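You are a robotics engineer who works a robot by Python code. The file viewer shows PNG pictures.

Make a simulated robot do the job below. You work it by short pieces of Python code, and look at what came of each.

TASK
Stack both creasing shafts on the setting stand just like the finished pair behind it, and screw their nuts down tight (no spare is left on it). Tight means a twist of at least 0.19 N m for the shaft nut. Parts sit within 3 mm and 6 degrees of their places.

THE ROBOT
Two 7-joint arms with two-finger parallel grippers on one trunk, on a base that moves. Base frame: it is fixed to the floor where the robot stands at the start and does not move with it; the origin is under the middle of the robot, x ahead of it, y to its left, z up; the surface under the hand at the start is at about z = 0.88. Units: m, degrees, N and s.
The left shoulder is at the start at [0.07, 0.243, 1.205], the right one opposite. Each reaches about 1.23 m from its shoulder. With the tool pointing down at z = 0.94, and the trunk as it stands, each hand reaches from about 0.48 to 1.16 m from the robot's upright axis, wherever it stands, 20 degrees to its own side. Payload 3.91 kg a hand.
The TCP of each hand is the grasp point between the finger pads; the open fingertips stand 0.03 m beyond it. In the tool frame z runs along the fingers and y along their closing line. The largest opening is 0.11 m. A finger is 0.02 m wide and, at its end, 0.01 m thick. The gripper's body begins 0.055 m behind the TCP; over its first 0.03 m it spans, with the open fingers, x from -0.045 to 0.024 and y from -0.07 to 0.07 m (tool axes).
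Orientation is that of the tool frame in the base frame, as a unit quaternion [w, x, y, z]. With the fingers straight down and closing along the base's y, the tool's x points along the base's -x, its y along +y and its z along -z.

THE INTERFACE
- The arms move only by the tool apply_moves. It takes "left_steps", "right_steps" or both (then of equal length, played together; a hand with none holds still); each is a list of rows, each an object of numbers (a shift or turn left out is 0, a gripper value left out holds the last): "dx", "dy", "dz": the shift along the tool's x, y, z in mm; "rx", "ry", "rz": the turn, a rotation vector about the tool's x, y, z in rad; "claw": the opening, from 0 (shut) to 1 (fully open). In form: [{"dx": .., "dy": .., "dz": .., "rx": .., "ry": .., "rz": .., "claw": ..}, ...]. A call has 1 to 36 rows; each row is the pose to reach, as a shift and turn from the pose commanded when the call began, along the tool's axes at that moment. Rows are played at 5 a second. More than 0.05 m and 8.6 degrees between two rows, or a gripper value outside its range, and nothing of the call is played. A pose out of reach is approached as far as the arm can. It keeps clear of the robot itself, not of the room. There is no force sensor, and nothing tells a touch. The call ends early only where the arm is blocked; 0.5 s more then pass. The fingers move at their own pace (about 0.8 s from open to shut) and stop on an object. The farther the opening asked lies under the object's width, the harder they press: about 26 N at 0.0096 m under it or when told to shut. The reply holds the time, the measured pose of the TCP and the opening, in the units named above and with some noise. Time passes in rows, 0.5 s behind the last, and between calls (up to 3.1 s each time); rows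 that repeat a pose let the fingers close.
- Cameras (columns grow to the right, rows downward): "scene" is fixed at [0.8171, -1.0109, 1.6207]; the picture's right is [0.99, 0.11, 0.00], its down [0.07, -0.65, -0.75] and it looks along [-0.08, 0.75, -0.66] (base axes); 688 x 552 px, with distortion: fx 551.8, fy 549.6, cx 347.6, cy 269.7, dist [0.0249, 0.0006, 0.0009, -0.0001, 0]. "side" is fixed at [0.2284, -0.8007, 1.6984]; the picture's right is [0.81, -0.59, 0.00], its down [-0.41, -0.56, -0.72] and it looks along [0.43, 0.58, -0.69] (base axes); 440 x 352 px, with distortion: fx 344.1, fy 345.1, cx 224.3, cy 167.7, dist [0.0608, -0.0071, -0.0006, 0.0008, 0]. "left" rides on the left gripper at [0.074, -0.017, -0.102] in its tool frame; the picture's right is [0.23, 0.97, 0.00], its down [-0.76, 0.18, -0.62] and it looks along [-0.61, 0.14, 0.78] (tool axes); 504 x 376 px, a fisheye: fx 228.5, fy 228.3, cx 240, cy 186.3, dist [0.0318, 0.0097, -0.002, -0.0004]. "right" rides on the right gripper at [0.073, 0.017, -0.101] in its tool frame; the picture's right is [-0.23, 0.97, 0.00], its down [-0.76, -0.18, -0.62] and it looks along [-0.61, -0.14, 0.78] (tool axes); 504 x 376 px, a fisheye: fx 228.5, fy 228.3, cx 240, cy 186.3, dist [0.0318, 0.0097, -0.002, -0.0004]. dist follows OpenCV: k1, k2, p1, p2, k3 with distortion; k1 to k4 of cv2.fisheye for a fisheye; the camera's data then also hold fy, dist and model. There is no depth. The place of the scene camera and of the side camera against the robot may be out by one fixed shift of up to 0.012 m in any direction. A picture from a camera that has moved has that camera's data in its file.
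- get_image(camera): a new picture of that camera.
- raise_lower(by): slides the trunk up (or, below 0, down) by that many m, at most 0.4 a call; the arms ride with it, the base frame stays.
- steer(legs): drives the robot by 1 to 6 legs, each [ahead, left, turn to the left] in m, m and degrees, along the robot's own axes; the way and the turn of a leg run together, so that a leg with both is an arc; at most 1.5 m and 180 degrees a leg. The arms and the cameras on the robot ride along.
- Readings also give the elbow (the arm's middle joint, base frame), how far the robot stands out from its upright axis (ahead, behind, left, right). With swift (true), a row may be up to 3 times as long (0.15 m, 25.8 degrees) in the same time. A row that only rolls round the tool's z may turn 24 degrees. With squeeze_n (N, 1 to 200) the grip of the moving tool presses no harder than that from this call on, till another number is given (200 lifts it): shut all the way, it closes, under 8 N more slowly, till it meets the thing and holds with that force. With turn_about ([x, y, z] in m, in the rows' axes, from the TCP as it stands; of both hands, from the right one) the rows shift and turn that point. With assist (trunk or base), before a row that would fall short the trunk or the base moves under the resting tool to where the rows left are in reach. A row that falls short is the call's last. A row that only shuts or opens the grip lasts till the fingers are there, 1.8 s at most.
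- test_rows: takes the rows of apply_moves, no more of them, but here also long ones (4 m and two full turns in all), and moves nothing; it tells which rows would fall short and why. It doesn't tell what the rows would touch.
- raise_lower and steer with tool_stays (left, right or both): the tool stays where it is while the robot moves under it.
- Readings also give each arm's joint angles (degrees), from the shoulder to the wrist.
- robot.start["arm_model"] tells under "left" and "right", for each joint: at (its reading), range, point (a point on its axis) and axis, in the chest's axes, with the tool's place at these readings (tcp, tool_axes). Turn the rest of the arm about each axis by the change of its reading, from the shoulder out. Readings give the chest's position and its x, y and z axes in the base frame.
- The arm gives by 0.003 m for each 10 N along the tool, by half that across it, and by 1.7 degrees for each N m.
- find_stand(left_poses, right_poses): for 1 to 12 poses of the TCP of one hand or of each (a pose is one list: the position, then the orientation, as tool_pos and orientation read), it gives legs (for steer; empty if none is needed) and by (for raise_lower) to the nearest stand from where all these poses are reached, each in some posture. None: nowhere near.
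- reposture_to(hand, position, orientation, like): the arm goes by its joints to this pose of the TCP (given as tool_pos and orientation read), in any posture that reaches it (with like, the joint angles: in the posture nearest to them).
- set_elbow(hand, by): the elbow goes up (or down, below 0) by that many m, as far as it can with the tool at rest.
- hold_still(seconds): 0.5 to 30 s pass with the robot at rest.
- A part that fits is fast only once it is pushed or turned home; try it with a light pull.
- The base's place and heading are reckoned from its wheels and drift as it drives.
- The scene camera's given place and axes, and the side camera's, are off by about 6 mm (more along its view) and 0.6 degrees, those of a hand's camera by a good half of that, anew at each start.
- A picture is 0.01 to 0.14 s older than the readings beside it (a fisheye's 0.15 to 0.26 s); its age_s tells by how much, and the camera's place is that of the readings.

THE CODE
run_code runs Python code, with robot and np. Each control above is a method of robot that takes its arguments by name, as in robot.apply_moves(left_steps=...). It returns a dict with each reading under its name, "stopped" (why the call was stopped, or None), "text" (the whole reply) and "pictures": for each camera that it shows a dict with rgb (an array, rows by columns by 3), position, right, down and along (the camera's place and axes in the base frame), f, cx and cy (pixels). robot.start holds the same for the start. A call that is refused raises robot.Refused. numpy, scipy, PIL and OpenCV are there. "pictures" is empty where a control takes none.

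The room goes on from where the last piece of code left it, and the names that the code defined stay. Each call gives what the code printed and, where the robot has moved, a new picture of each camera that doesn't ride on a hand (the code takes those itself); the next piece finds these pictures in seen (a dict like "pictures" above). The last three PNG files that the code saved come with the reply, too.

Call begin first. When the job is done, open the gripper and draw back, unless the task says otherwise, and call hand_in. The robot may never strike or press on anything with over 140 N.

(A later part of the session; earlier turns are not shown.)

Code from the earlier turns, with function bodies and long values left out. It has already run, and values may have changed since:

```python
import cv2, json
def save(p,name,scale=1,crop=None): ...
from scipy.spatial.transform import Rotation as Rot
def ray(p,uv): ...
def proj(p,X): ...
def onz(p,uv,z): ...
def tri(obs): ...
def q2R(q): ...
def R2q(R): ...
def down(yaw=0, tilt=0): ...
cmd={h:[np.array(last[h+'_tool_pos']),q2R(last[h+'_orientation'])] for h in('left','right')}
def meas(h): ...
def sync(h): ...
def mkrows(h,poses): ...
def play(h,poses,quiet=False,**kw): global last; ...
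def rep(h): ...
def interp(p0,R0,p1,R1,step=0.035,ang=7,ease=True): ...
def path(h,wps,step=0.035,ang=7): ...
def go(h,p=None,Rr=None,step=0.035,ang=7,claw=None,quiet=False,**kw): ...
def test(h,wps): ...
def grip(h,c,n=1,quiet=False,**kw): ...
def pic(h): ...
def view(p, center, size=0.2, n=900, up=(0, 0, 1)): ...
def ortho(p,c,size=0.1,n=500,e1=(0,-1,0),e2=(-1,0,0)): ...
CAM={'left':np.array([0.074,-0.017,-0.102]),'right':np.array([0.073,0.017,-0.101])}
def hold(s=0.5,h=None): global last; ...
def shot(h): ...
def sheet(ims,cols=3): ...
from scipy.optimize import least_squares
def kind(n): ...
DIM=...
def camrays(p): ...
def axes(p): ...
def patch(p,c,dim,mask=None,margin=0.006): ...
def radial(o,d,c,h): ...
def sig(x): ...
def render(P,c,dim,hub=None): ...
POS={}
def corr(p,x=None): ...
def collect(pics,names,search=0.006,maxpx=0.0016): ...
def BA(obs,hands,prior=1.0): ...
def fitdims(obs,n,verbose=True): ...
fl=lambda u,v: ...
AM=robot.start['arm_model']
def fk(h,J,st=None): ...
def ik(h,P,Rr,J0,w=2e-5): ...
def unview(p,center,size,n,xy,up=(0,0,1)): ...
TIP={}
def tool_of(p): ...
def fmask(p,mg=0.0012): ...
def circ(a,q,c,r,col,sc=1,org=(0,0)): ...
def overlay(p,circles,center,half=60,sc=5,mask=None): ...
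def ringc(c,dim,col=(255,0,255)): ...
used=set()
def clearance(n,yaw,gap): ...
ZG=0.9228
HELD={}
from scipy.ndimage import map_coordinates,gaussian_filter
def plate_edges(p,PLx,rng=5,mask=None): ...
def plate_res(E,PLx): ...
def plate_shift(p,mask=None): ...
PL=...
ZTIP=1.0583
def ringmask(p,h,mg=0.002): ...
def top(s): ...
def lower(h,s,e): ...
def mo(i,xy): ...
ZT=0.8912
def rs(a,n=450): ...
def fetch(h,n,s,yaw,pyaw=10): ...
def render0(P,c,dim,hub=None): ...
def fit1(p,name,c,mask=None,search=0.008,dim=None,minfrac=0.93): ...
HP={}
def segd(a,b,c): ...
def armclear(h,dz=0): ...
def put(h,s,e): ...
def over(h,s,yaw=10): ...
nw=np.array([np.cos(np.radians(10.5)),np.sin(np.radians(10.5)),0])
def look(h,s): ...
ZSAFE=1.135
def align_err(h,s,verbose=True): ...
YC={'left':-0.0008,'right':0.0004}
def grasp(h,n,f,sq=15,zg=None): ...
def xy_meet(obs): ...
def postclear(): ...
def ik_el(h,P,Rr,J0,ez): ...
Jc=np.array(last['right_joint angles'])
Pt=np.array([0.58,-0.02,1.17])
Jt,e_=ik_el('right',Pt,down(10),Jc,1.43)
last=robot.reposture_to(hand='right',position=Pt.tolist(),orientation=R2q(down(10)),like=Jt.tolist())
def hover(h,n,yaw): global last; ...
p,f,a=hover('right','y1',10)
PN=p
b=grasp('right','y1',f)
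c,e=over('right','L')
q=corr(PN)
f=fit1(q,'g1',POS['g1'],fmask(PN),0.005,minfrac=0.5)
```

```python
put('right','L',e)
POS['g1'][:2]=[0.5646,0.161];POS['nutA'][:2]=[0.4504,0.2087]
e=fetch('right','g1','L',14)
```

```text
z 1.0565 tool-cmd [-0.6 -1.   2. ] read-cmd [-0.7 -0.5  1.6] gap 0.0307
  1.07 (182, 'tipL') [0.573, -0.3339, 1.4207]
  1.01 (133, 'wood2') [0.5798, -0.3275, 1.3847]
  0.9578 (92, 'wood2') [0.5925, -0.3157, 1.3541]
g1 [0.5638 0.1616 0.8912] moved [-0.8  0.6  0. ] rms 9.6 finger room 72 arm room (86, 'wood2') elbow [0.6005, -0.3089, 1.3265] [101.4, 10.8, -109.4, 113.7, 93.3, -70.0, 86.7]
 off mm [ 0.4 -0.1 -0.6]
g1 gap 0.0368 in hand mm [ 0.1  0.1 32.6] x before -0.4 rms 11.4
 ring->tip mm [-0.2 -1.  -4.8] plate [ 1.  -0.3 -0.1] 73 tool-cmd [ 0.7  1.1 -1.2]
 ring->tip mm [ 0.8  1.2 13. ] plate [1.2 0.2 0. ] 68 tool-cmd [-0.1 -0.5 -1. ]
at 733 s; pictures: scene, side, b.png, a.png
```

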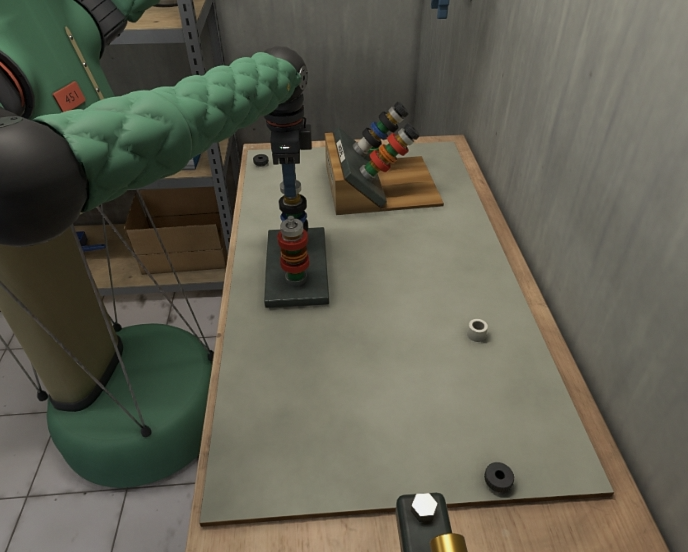

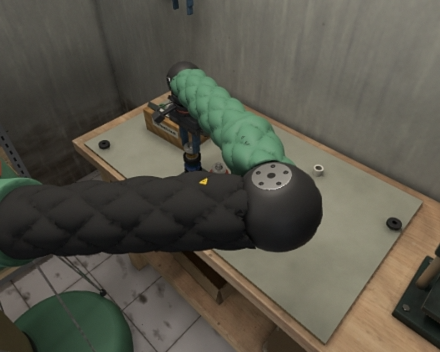

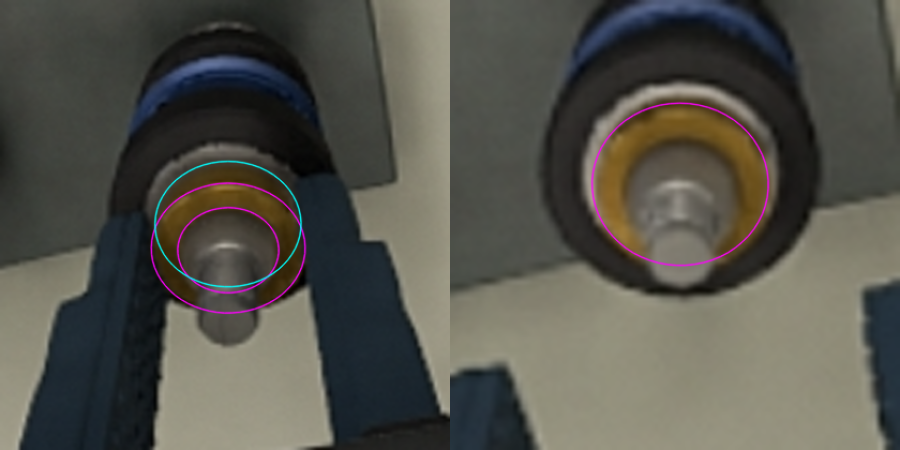

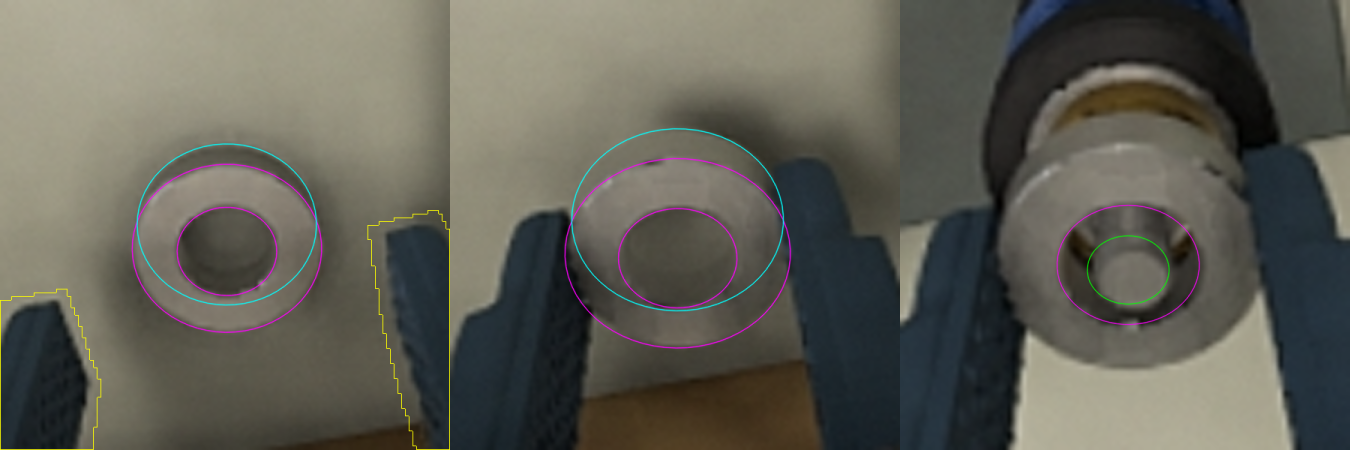

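```python
put('right','L',e)
go('right',(0.56,-0.30,1.17),down(10),quiet=True)
Rv=down(182,-42);camp=np.r_[PL[:2],1.07]+nw*0.235
Pv=camp-Rv.apply(CAM['left']);print(Pv,Pv+Rv.apply([0,0,0.03]),Rv.apply([-0.61,0.14,0.78]))
wps=[((0.85,0.05,1.22),down(80)),((0.82,-0.15,1.15),down(182,-10)),(Pv,Rv)]
test('left',wps)
```

```text
ring->tip mm [-1.1  0.4 13.5] plate [ 0.5  0.9 -0.1] 71 tool-cmd [ 0.9 -0.1 -0.5]
 z 1.0671 tool-cmd [ 0.1 -1.2 -1.1] read-cmd [0.4 0.2 0.1] gap 0.0368
[ 0.7243 -0.1709  1.0437] [ 0.7042 -0.1716  1.0214] [-0.9698 -0.174  -0.1715]
every row is in reach
at 741 s; pictures: scene, side, b.png
```

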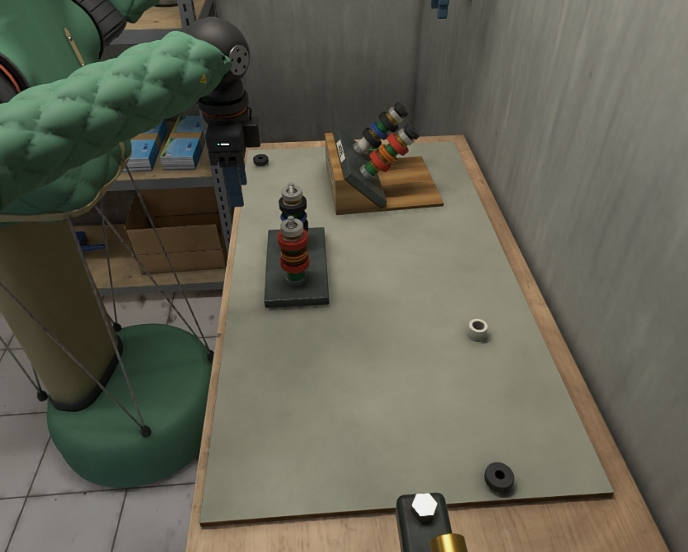

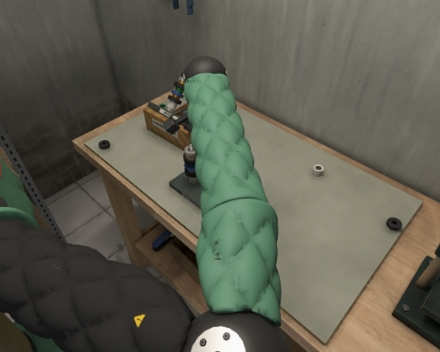

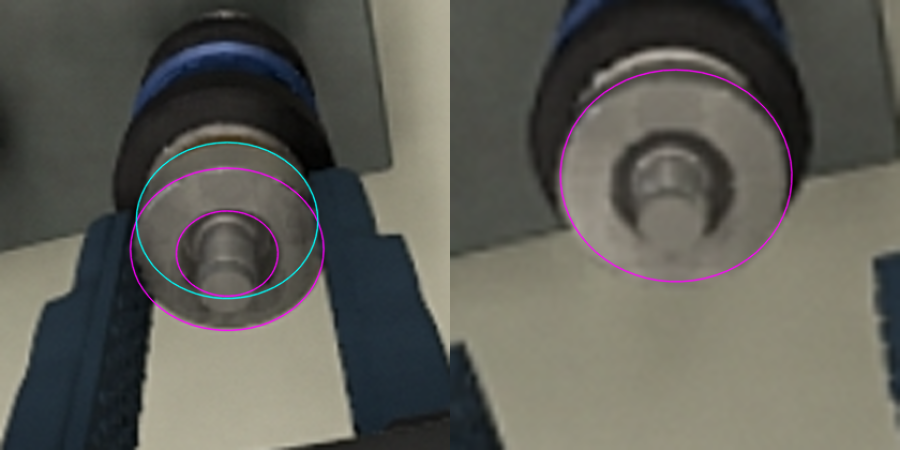

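```python
for w in wps:
    go('left',*w,claw=1,step=0.025,quiet=True);print(armclear('left'),last['left_elbow'])
ew=np.array([-nw[1],nw[0],0])
def sideview(p,c=None,size=0.2,n=1000,marks=True,flip=False):
    c=np.r_[PL[:2],0.99] if c is None else np.array(c)
    a=ortho(corr(p),c,size,n,e1=ew*(-1 if flip else 1),e2=(0,0,-1)).copy()
    if marks:
        for z in np.arange(0.9,1.12,0.002):
            y=int(round((n-1)/2-(z-c[2])/size*n));big=round(z*1000)%10==0
            cv2.line(a,(4,y),(24 if big else 12,y),(255,255,0),1)
            if big: cv2.putText(a,'%d'%round(z*1000),(28,y+4),0,0.45,(255,255,0),1)
    return a
V1=shot('left');save(sideview(V1),'a.png');save(V1,'b.png',2)
```

```text
(230, 'post') [0.4945, 0.4037, 1.5271]
(278, 'mR') [0.5457, 0.2359, 1.4928]
(142, 'tipL') [0.5905, 0.2369, 1.3801]
at 750 s; pictures: scene, side, a.png, b.png
```

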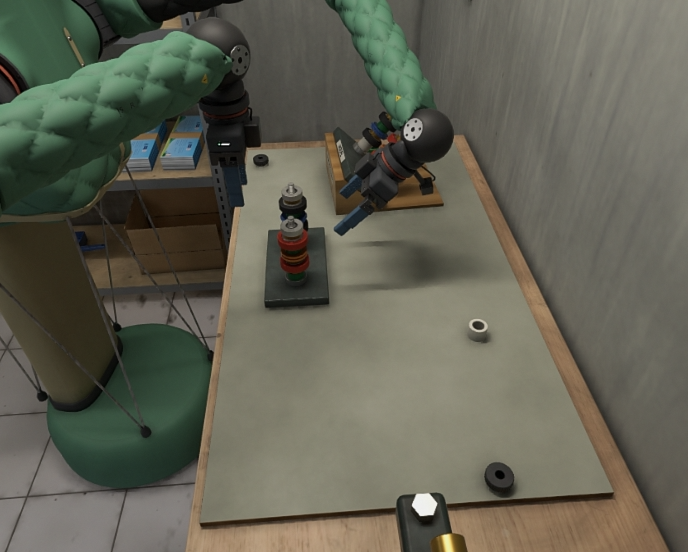

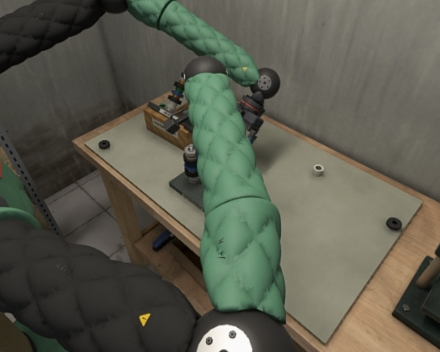

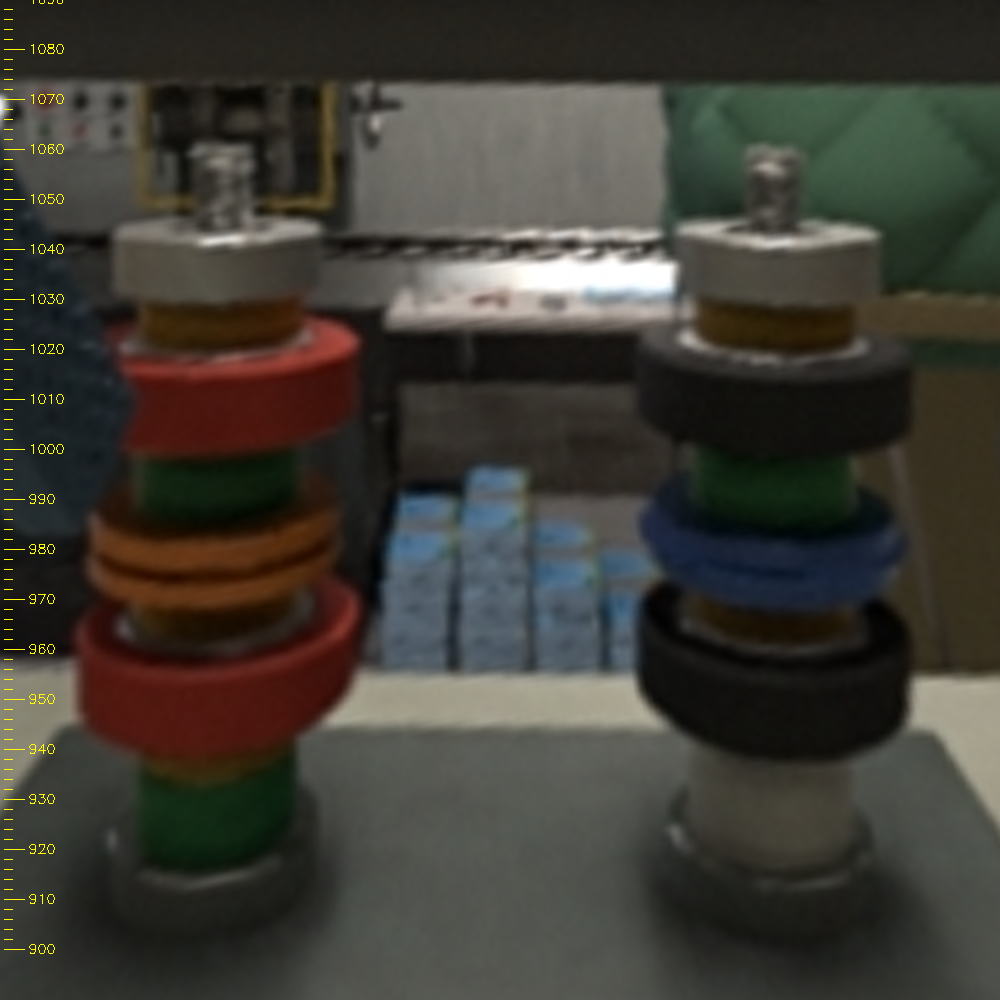

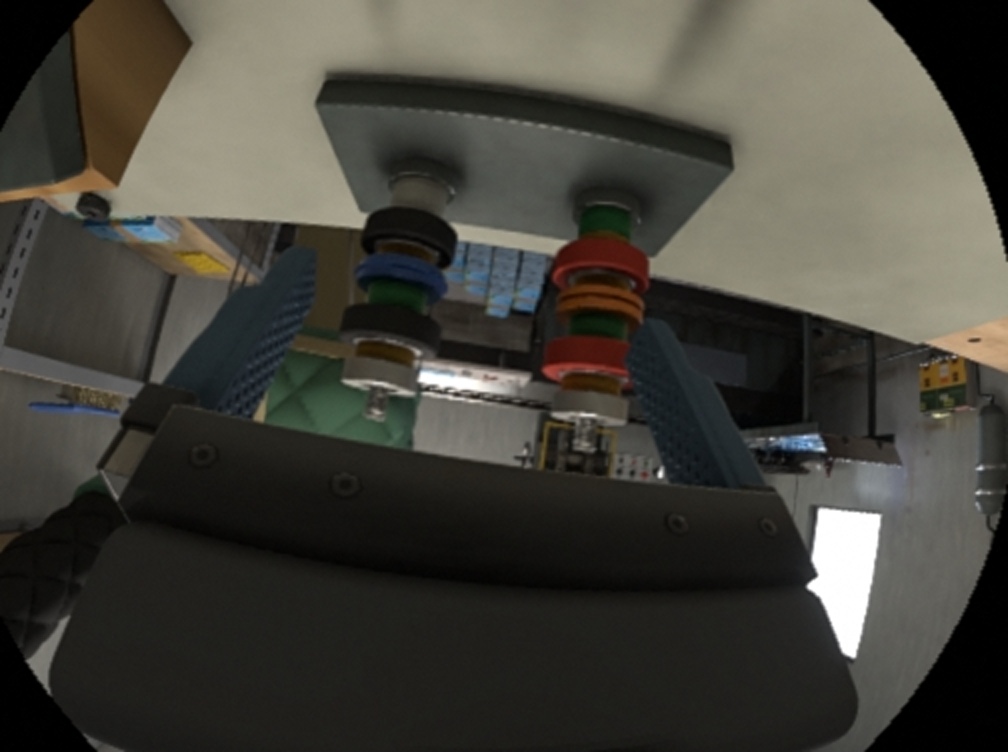

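```python
DIM['nut']=[0.0195,0.006,0.014]
POS['nutB']=np.array([0.982,-0.617,ZT+0.004]);POS['nutA'][2]=ZT+0.004
go('right',(0.70,-0.48,1.16),down(10),quiet=True)
p,f,a=hover('right','nutB',10);save(a,'a.png',1.5)
q=corr(PN);fa=fit1(q,'nutA',POS['nutA'],fmask(PN),0.004,minfrac=0.5);print(fa['c']);save(overlay(PN,ringc(fa['c'],DIM['nut']),fa['c'],half=50,sc=7),'b.png')
fitdims([(p,'nutB',f['uv'],0,f)],'nutB');fitdims([(PN,'nutA',fa['uv'],0,fa)],'nutA')
```

```text
1.07 (122, 'press') [0.4686, -0.5998, 1.3219]
  1.01 (85, 'press') [0.4685, -0.604, 1.2898]
  0.9578 (59, 'press') [0.4674, -0.6065, 1.2652]
 (fine fit ran off 2.4 mm; coarse kept)
nutB [ 0.975  -0.61    0.8952] moved [-7.  7.  0.] rms 9.4 finger room 218 arm room (55, 'press') elbow [0.4756, -0.6017, 1.2395] [92.8, 45.4, -107.1, 49.8, 101.1, -79.2, -6.9]
[0.4509 0.2077 0.8952]
nutB 1 [    19.29      6.23     11.92 609409.65] rms 7.8
nutA 1 [  17.02    6.12   27.41 7012.28] rms 10.7
at 760 s; pictures: scene, side, a.png, b.png
```

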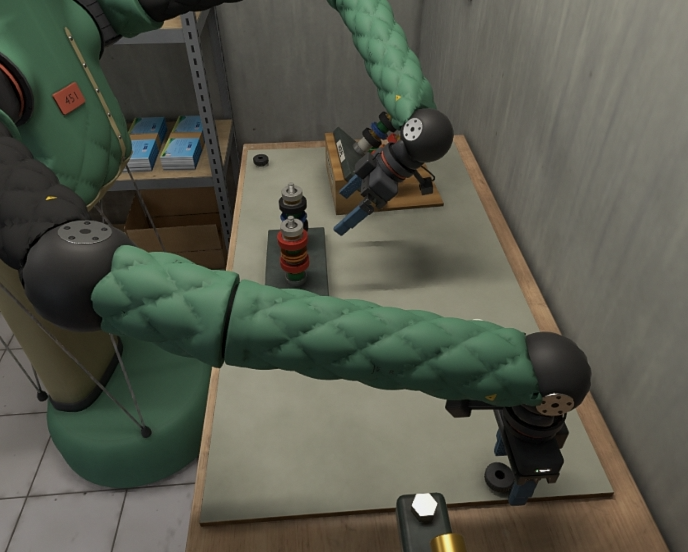

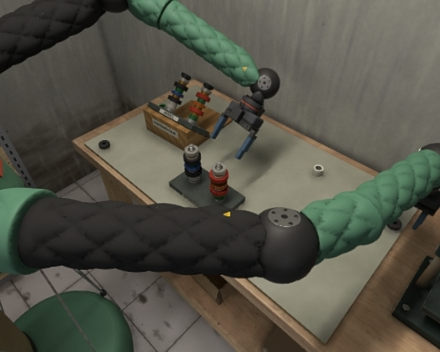

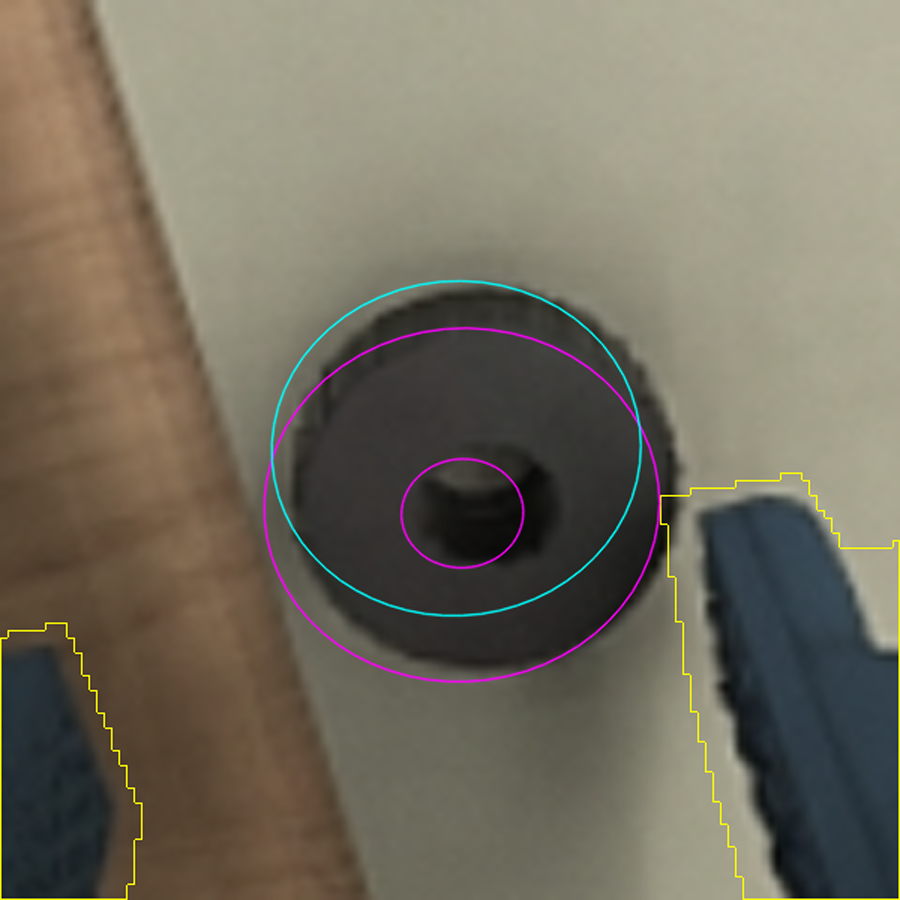

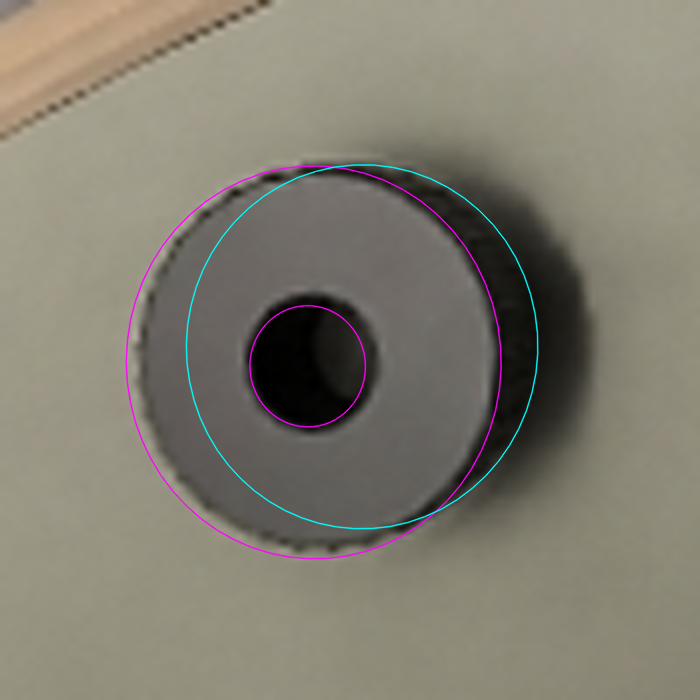

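```python
DIM['nut']=[0.0192,0.0067,0.012];NB=0.005
def nutfit(p,c,search=0.002):
    f=fit1(corr(p),'nutB',c,fmask(p,0.0006),search,minfrac=0.3);return f
f=nutfit(p,[0.974,-0.6075,ZT+NB],0.003);print(f['c']);a=overlay(p,ringc(f['c'],DIM['nut']),f['c'])
def graspnut(h,n,c,sq=15):
    zg=ZT+0.030+0.005
    go(h,np.r_[c[:2],cmd[h][0][2]],quiet=True)
    go(h,np.r_[c[:2],zg],step=0.012,quiet=True)
    for it in range(3):
        p=shot(h);T,Rm=tool_of(p);f2=nutfit(p,c)
        Tz=(T[2]+p['tcp'][2]+cmd[h][0][2])/3
        e=np.r_[f2['c'][:2]-(T+Rm.apply([0,YC[h],0.03]))[:2],zg-Tz];print(' off mm',np.round(e*1e3,1))
        if it==2 or(np.linalg.norm(e[:2])<0.001 and abs(e[2])<0.001): break
        go(h,cmd[h][0]+e*0.7,quiet=True)
    x0=Rm.inv().apply(f2['c']-T)[0]
    grip(h,0,2,quiet=True,squeeze_n=sq)
    p0=shot(h);T0,R0=tool_of(p0);zt=np.mean([T[2],p['tcp'][2],T0[2],p0['tcp'][2],cmd[h][0][2]])-ZT-NB
    go(h,cmd[h][0]+[0,0,0.04],step=0.015,quiet=True)
    p=shot(h);T,Rm=tool_of(p)
    f3=nutfit(p,T+Rm.apply([x0,YC[h],zt]),0.001)
    inh=Rm.inv().apply(f3['c']-T);HELD[h]=(n,inh,f3['uv']);used.add(n);HP[n]=(p,f3)
    print(n,'gap',p['gap'],'in hand mm',np.round(inh*1e3,1),'x before %.1f'%(x0*1e3),'rms %.1f'%f3['rms'])
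    return overlay(p,ringc(f3['c'],DIM['nut']),f3['c'])
assert np.linalg.norm(f['c'][:2]-[0.974,-0.6075])<0.003
b=graspnut('right','nutB',f['c']);save(sheet([a,b],2),'a.png')
```

```text
[ 0.9749 -0.6075  0.8962]
 off mm [ 0.4 -0.2 -0.4]
nutB gap 0.037 in hand mm [ 0.4  0.3 30.3] x before -0.3 rms 7.2
at 767 s; pictures: scene, side, a.png
```

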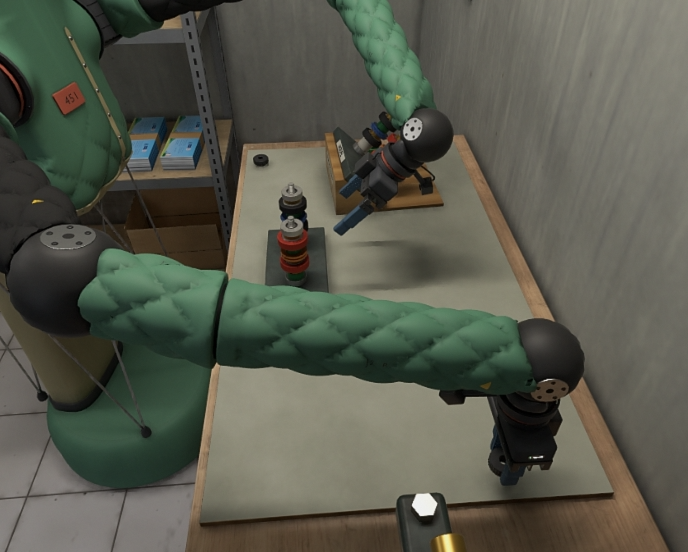

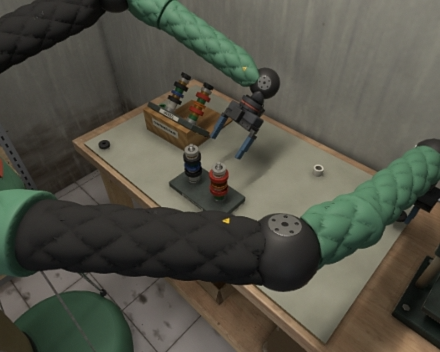

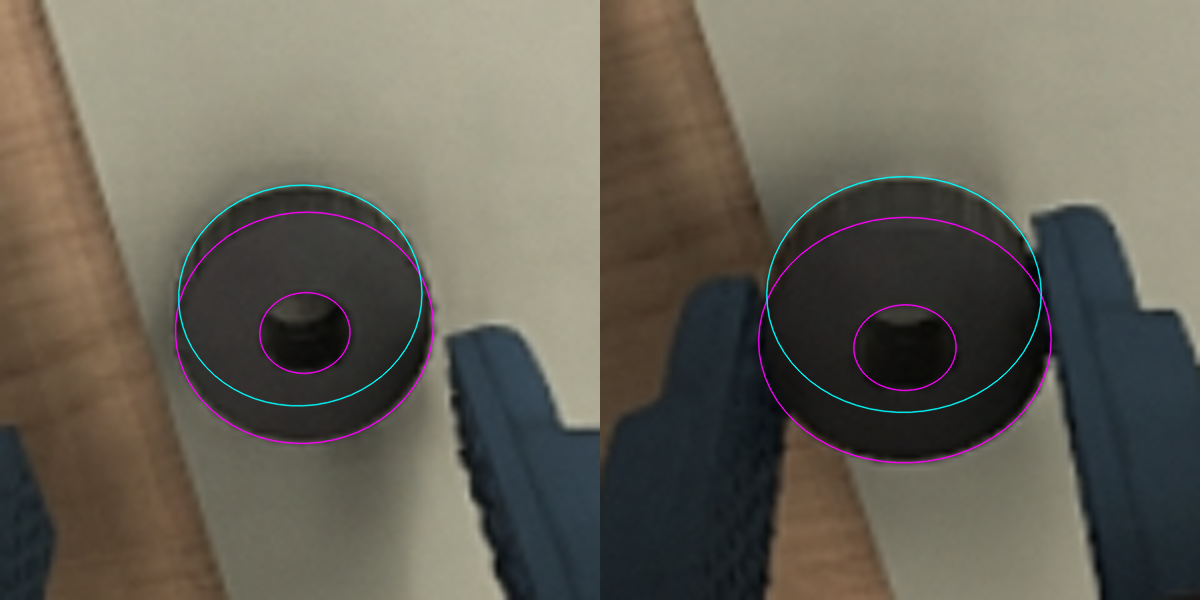

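```python
Rv=down(182,-50);camp=np.r_[PL[:2],1.062]+nw*0.265-ew*0.03
go('left',camp-Rv.apply(CAM['left']),Rv,step=0.02)
def nutpose(s,yaw,zb,dxy=(0,0)):
    # zb: height of the nut's lowest face
    inh=HELD['right'][1];Rr=down(yaw)
    return np.r_[TIP[s][:2]+dxy,zb+NB]-Rr.apply(inh),Rr
p0=cmd['right'][0];go('right',(p0[0],p0[1],1.15),quiet=True)
go('right',(0.70,-0.42,1.15),down(60),quiet=True)
P,Rr=nutpose('R',100,ZTIP+0.004);go('right',np.r_[P[:2],1.14],Rr,quiet=True);go('right',P,step=0.015)
def obs2(s,mark=None):
    pl=shot('left');a=sideview(pl,np.r_[TIP[s][:2],1.055],0.08,640)
    cv2.line(a,(320,0),(320,640),(0,255,255),1)
    p=shot('right');T,Rm=tool_of(p);c=T+Rm.apply(HELD['right'][1]) if 'right' in HELD else np.r_[TIP[s][:2],1.05]
    cs=[(c+[0,0,0.012],0.0192,(255,0,255)),(c+[0,0,0.012],0.0067,(255,0,255)),(np.r_[c[:2],1.0432],0.02,(0,255,0)),(np.r_[c[:2],1.0205],0.027,(0,255,0))]
    b=overlay(p,cs,c-[0,0,0.012],half=64,sc=5)
    print('nut-tip mm',np.round((c-[0,0,NB]-np.r_[TIP[s][:2],ZTIP])*1e3,1),'tool-cmd',np.round((T-cmd['right'][0])*1e3,1),'read-cmd',np.round((p['tcp']-cmd['right'][0])*1e3,1),'gap',p['gap'],'J7',p['J'][6])
    return np.hstack([a,b]),pl,p
im,pl,pr=obs2('R');save(im,'a.png');print(plate_shift(pr,fmask(pr)|ringmask(pr,'right')))
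```

```text
left t 768.4 pos [ 0.7559 -0.1906  1.0512] err mm [-0.9  4.5 -1.9] rot err [-0.    0.05 -0.1 ] gap 0.11 J [103.9, -1.2, -120.5, 64.2, -21.6, 98.3, 53.9]
right t 777.4 pos [ 0.6265 -0.2473  1.0967] err mm [ 0.5 -0.8 -0.9] rot err [-0.07 -0.09 -0.18] gap 0.037 J [104.1, 58.3, -100.1, 125.3, 96.4, -87.3, -33.7]
nut-tip mm [0.4 0.4 4.6] tool-cmd [0.4 0.4 0.6] read-cmd [ 0.6 -0.9 -0.6] gap 0.037 J7 -33.7
(array([0.0586, 1.1196, 0.0423]), 61, 62)
at 778 s; pictures: scene, side, a.png
```

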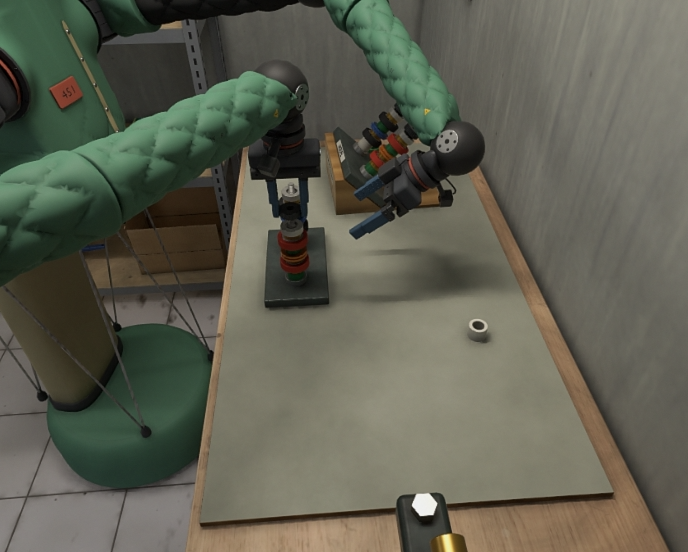

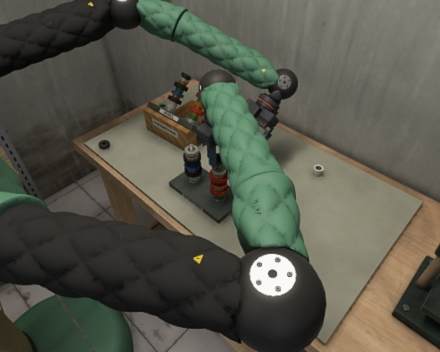

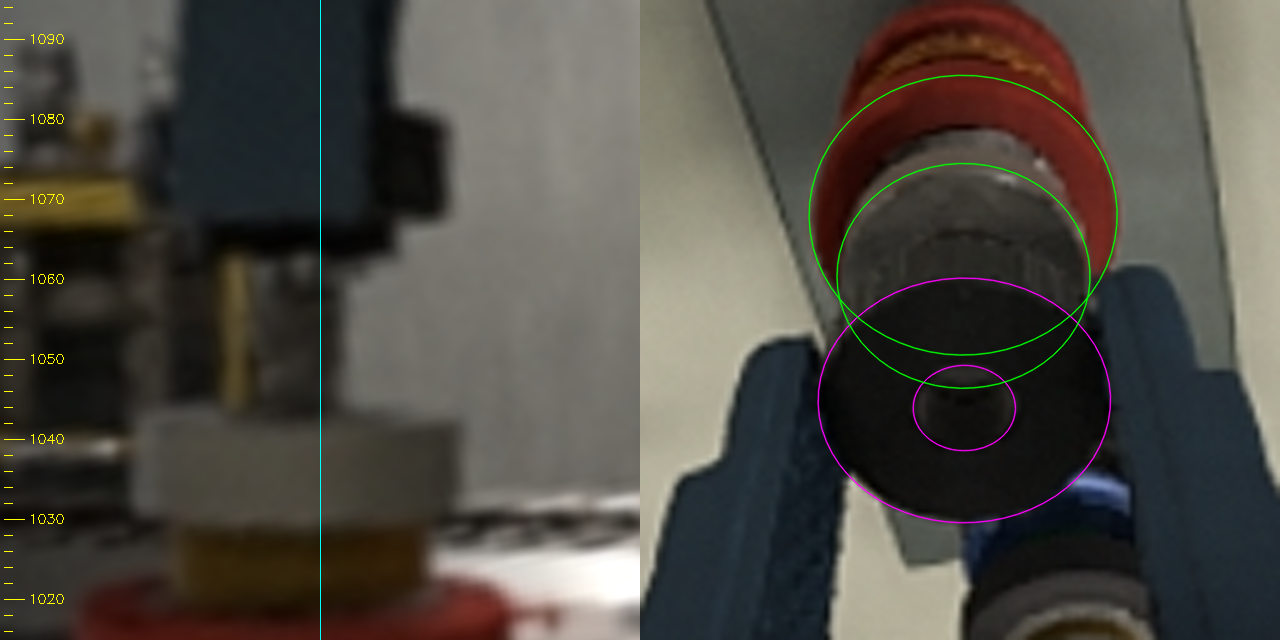

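```python
ims=[]
for zb in (-0.001,-0.004):
    P,Rr=nutpose('R',100,ZTIP+zb);go('right',P,step=0.002,quiet=True)
    im,pl,pr=obs2('R');ims.append(im)
    if tool_of(pr)[0][2]-P[2]>0.0025: break
save(np.vstack(ims),'a.png')
```

```text
nut-tip mm [0.9 1.2 0.2] tool-cmd [0.8 1.2 1.2] read-cmd [ 0.5 -0.   0.5] gap 0.037 J7 -33.7
nut-tip mm [-0.1 -0.6 -2.6] tool-cmd [-0.2 -0.6  1.4] read-cmd [-0.7 -0.7  0.5] gap 0.037 J7 -33.6
at 782 s; pictures: scene, side, a.png
```

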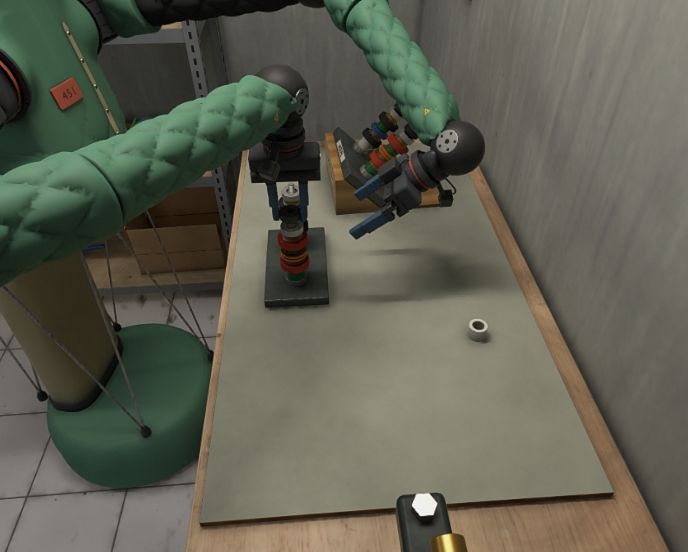

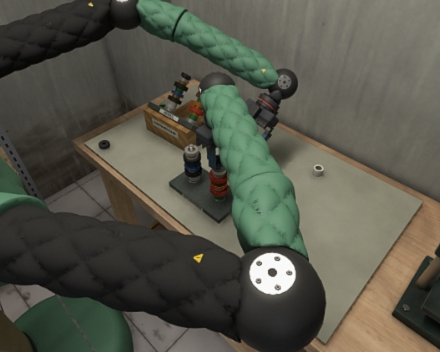

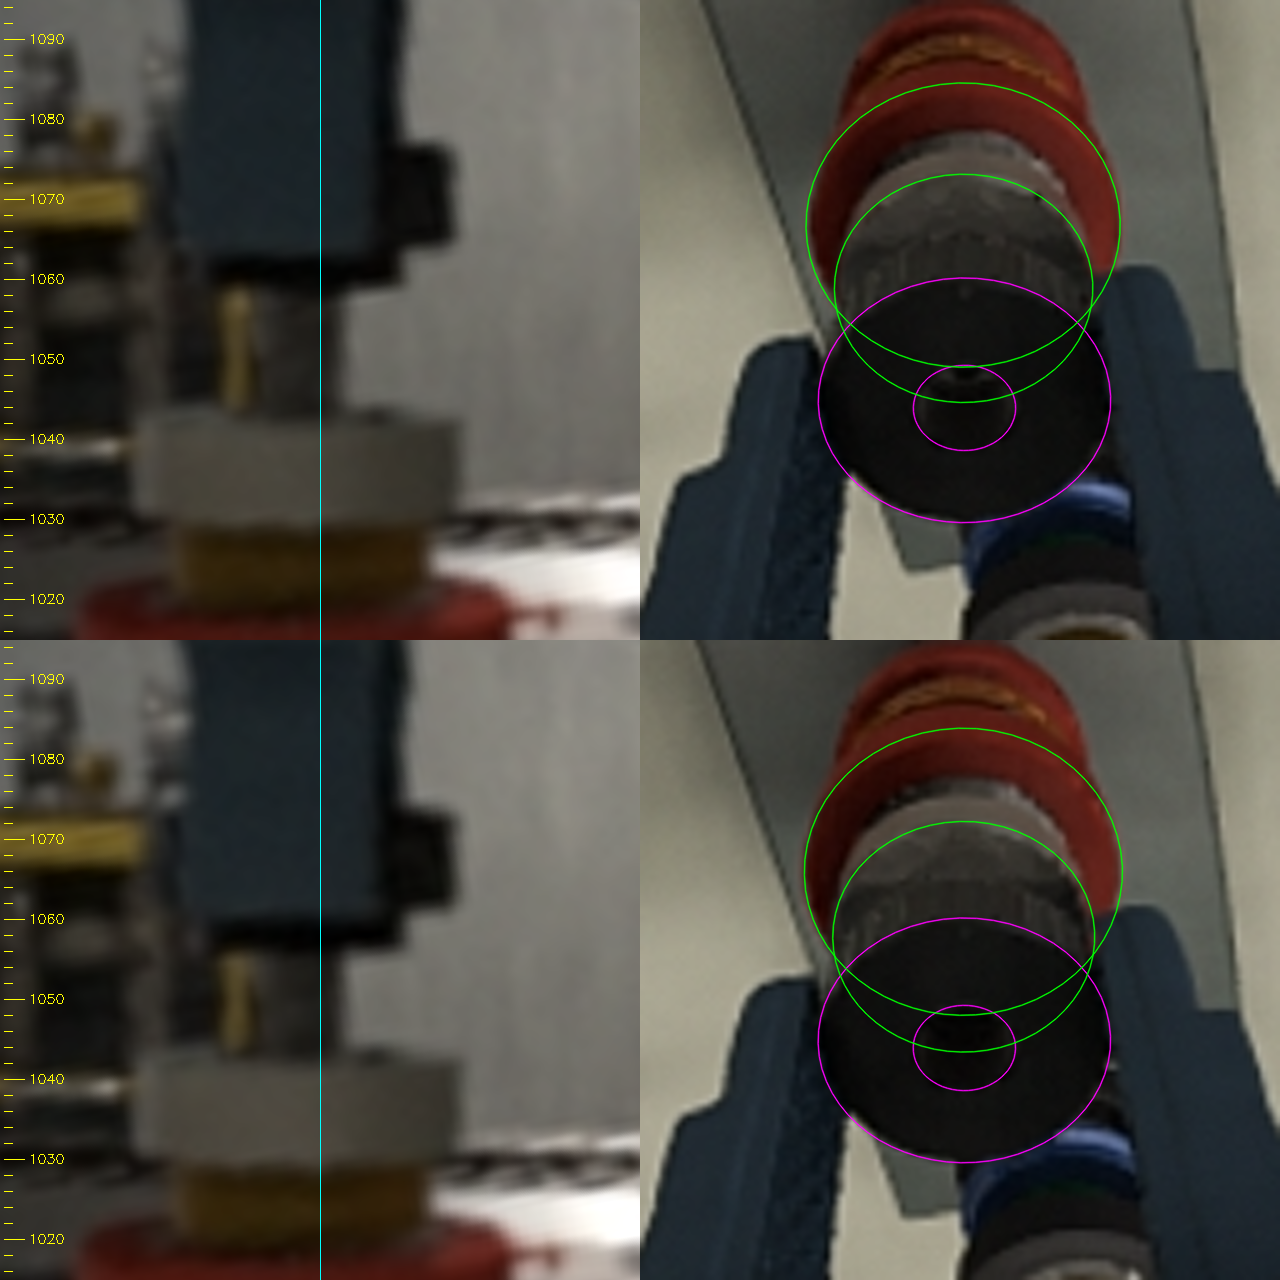

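```python
def nutz(pl,s,off=(0.0052,0.008),zr=(1.0445,1.068)):
    # lowest dark edge of the nut's boss against the light background, in mm
    zs=np.arange(zr[0],zr[1],0.0001);os_=np.linspace(*off,8)
    X=np.r_[TIP[s][:2],0]+os_[None,:,None]*ew+zs[:,None,None]*np.array([0,0,1])
    uv=proj(corr(pl),X.reshape(-1,3));v=map_coordinates(pl['rgb'].mean(2),[uv[:,1],uv[:,0]],order=3).reshape(len(zs),-1).mean(1)
    d=-np.gradient(gaussian_filter(v,4));k=np.argmax(d);return zs[k]*1e3,d[k]
print(nutz(pl,'R'))
for zb in (-0.006,-0.008,-0.010):
    P,Rr=nutpose('R',100,ZTIP+zb);go('right',P,step=0.002,quiet=True)
    im,pl,pr=obs2('R');z=nutz(pl,'R')[0];print(zb,z,'lag',round(z-(ZTIP+zb)*1e3,1))
    if z-(ZTIP+zb)*1e3>3.0: break
save(im,'a.png');ZB=zb
```

```text
(np.float64(1055.9999999999986), np.float64(4.2406647874781775))
nut-tip mm [-0.3 -1.  -6. ] tool-cmd [-0.3 -0.9 -0. ] read-cmd [-0.  -0.2  1.2] gap 0.037 J7 -33.6
-0.006 1053.099999999999 lag 0.8
nut-tip mm [ 0.  -0.1 -7.4] tool-cmd [-0.  -0.1  0.6] read-cmd [ 0.3 -0.9  1.1] gap 0.037 J7 -33.6
-0.008 1051.3999999999992 lag 1.1
nut-tip mm [ 0.  -0.  -7.4] tool-cmd [-0.  -0.1  2.6] read-cmd [ 0.3 -0.9  3.1] gap 0.037 J7 -33.6
-0.01 1051.2999999999993 lag 3.0
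at 787 s; pictures: scene, side, a.png
```

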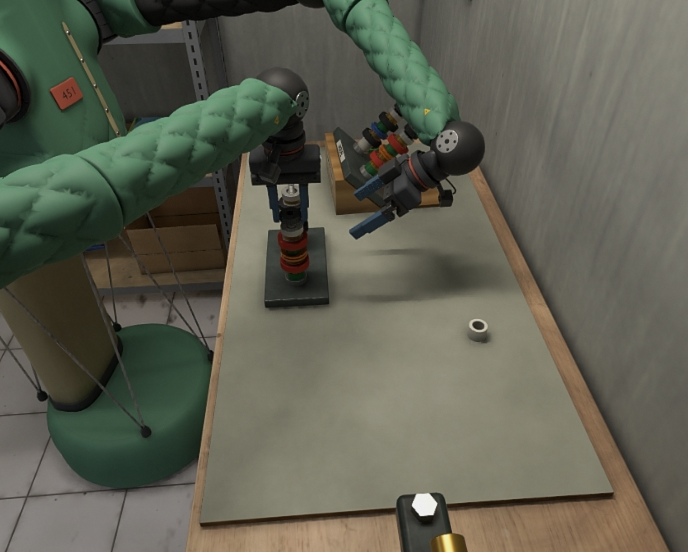

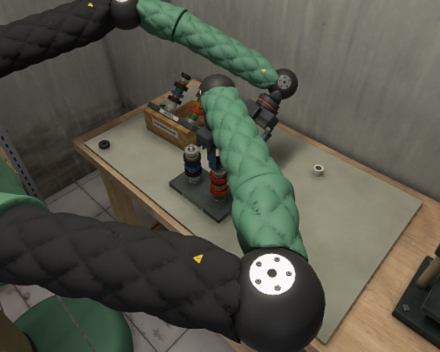

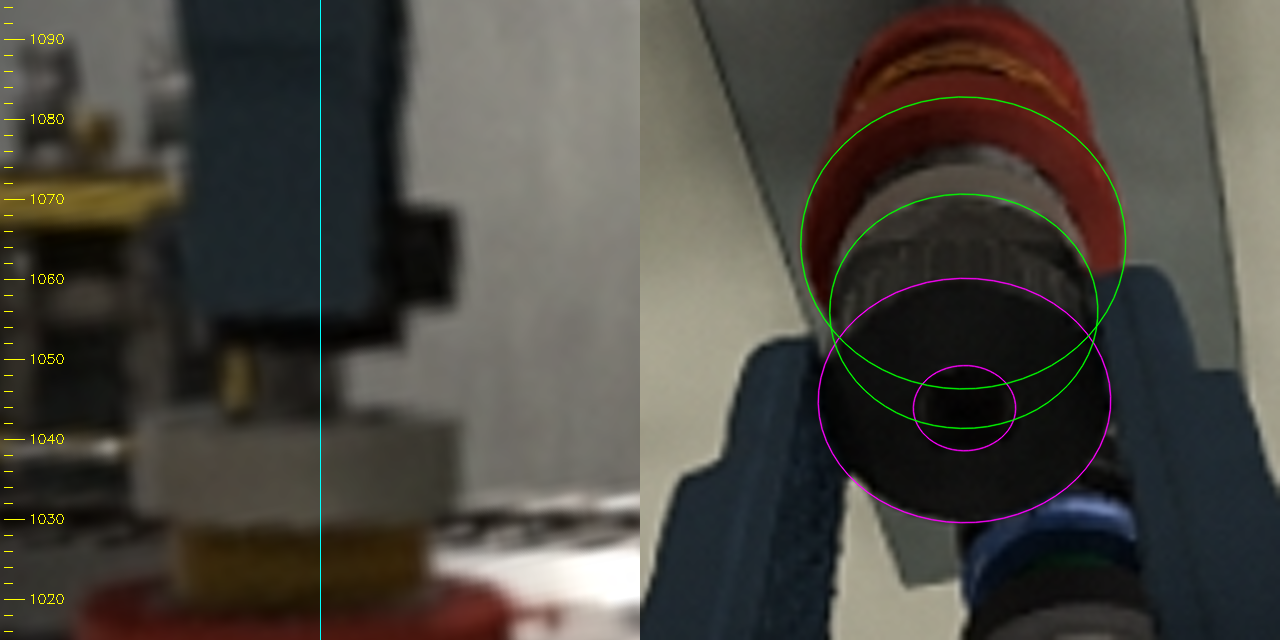

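```python
NS={'yaw':100.,'zb':ZTIP+ZB,'turned':0.}
def yawlag(p):
    T,Rm=tool_of(p);return np.degrees((Rm*cmd['right'][1].inv()).as_rotvec())
def turn(s,deg,pitch,rate=7.5,dxy=(0,0)):
    n=int(np.ceil(abs(deg)/rate));y0,z0=NS['yaw'],NS['zb']
    ps=[nutpose(s,y0-deg*t,z0-pitch*deg*t/360,dxy) for t in np.arange(1,n+1)/n]
    play('right',ps,quiet=True);NS['yaw']=y0-deg;NS['zb']=z0-pitch*deg/360;NS['turned']+=deg
def status(s):
    pl=shot('left');p=shot('right');T,Rm=tool_of(p);z,st=nutz(pl,s)
    print('yaw %.0f turned %.0f'%(NS['yaw'],NS['turned']),'nut z %.1f (%.1f)'%(z,st),'cmd zb %.1f'%(NS['zb']*1e3),'tool-cmd',np.round((T-cmd['right'][0])*1e3,1),'rot lag',np.round(yawlag(p),2),'gap',p['gap'],'J7',p['J'][6])
    return sideview(pl,np.r_[TIP[s][:2],1.055],0.06,420),z,yawlag(p)[2],p
ims=[]
for i in range(2):
    turn('R',90,0.002);a,z,lag,p=status('R');ims.append(a)
    if lag>0.6: break
save(np.hstack(ims),'a.png')
```

```text
yaw 10 turned 90 nut z 1051.0 (3.7) cmd zb 1047.8 tool-cmd [ 0.9 -0.3  1. ] rot lag [ 0.   -0.05 -0.01] gap 0.0364 J7 56.0
yaw -80 turned 180 nut z 1050.3 (3.7) cmd zb 1047.3 tool-cmd [1.1 0.5 2.3] rot lag [ 0.21 -0.16 -0.02] gap 0.0364 J7 146.0
at 794 s; pictures: scene, side, a.png
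```

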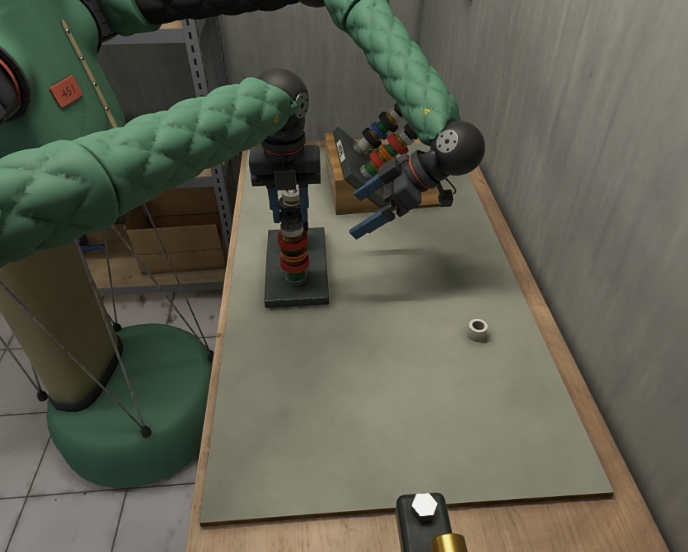

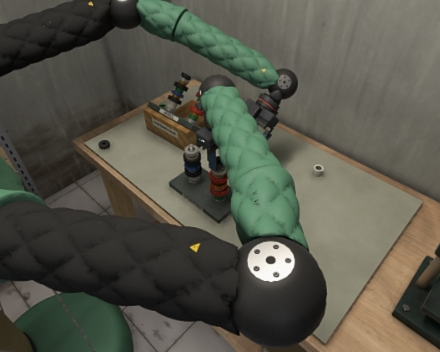

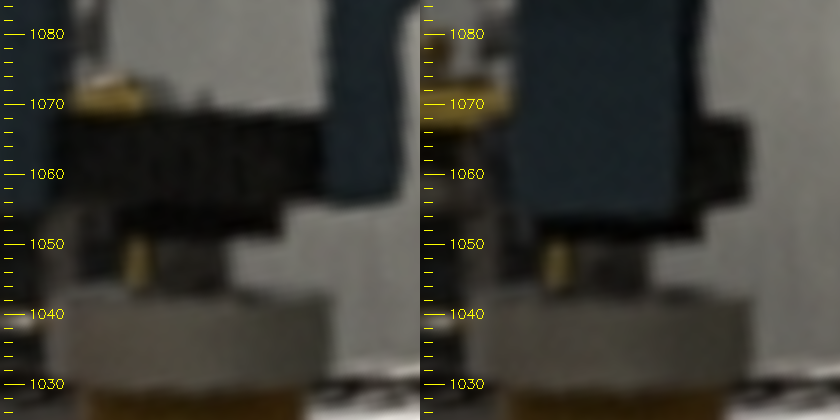

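```python
def regrip(s,z,yaw=220,sq=15):
    P,Rr=nutpose(s,NS['yaw'],z*1e-3-0.0008);NS['zb']=z*1e-3-0.0008
    play('right',[(P,Rr)],quiet=True)
    grip('right',0.052/0.11,2,quiet=True)
    n=int(np.ceil(abs(yaw-NS['yaw'])/20));y0=NS['yaw']
    play('right',[(P,down(y0+(yaw-y0)*t)) for t in np.arange(1,n+1)/n],quiet=True)
    NS['yaw']=yaw;P,Rr=nutpose(s,yaw,NS['zb']);play('right',[(P,Rr)],quiet=True)
    grip('right',0,2,quiet=True,squeeze_n=sq)
    NS['zb']-=0.001
ims=[]
for k in range(2):
    regrip('R',z)
    for d in (150,155):
        turn('R',d,0.002);a,z,lag,p=status('R');ims.append(a)
        if lag>0.6: break
    if lag>0.6: break
save(sheet(ims,len(ims)),'a.png')
```

```text
yaw 70 turned 330 nut z 1049.9 (3.9) cmd zb 1047.7 tool-cmd [ 1.7  1.  -0. ] rot lag [ 0.18 -0.26 -0.07] gap 0.0365 J7 -3.8
yaw -85 turned 485 nut z 1048.5 (3.8) cmd zb 1046.8 tool-cmd [ 0.4 -1.7  0.2] rot lag [ 0.01 -0.04 -0.31] gap 0.0365 J7 151.3
yaw 70 turned 635 nut z 1048.0 (3.8) cmd zb 1045.9 tool-cmd [ 1.2 -0.8 -0.8] rot lag [ 0.11 -0.1  -0.31] gap 0.0364 J7 -3.6
yaw -85 turned 790 nut z 1047.0 (5.0) cmd zb 1045.0 tool-cmd [0.1 0.3 0.4] rot lag [ 0.29  0.04 -0.09] gap 0.0364 J7 151.1
at 831 s; pictures: scene, side, a.png
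```

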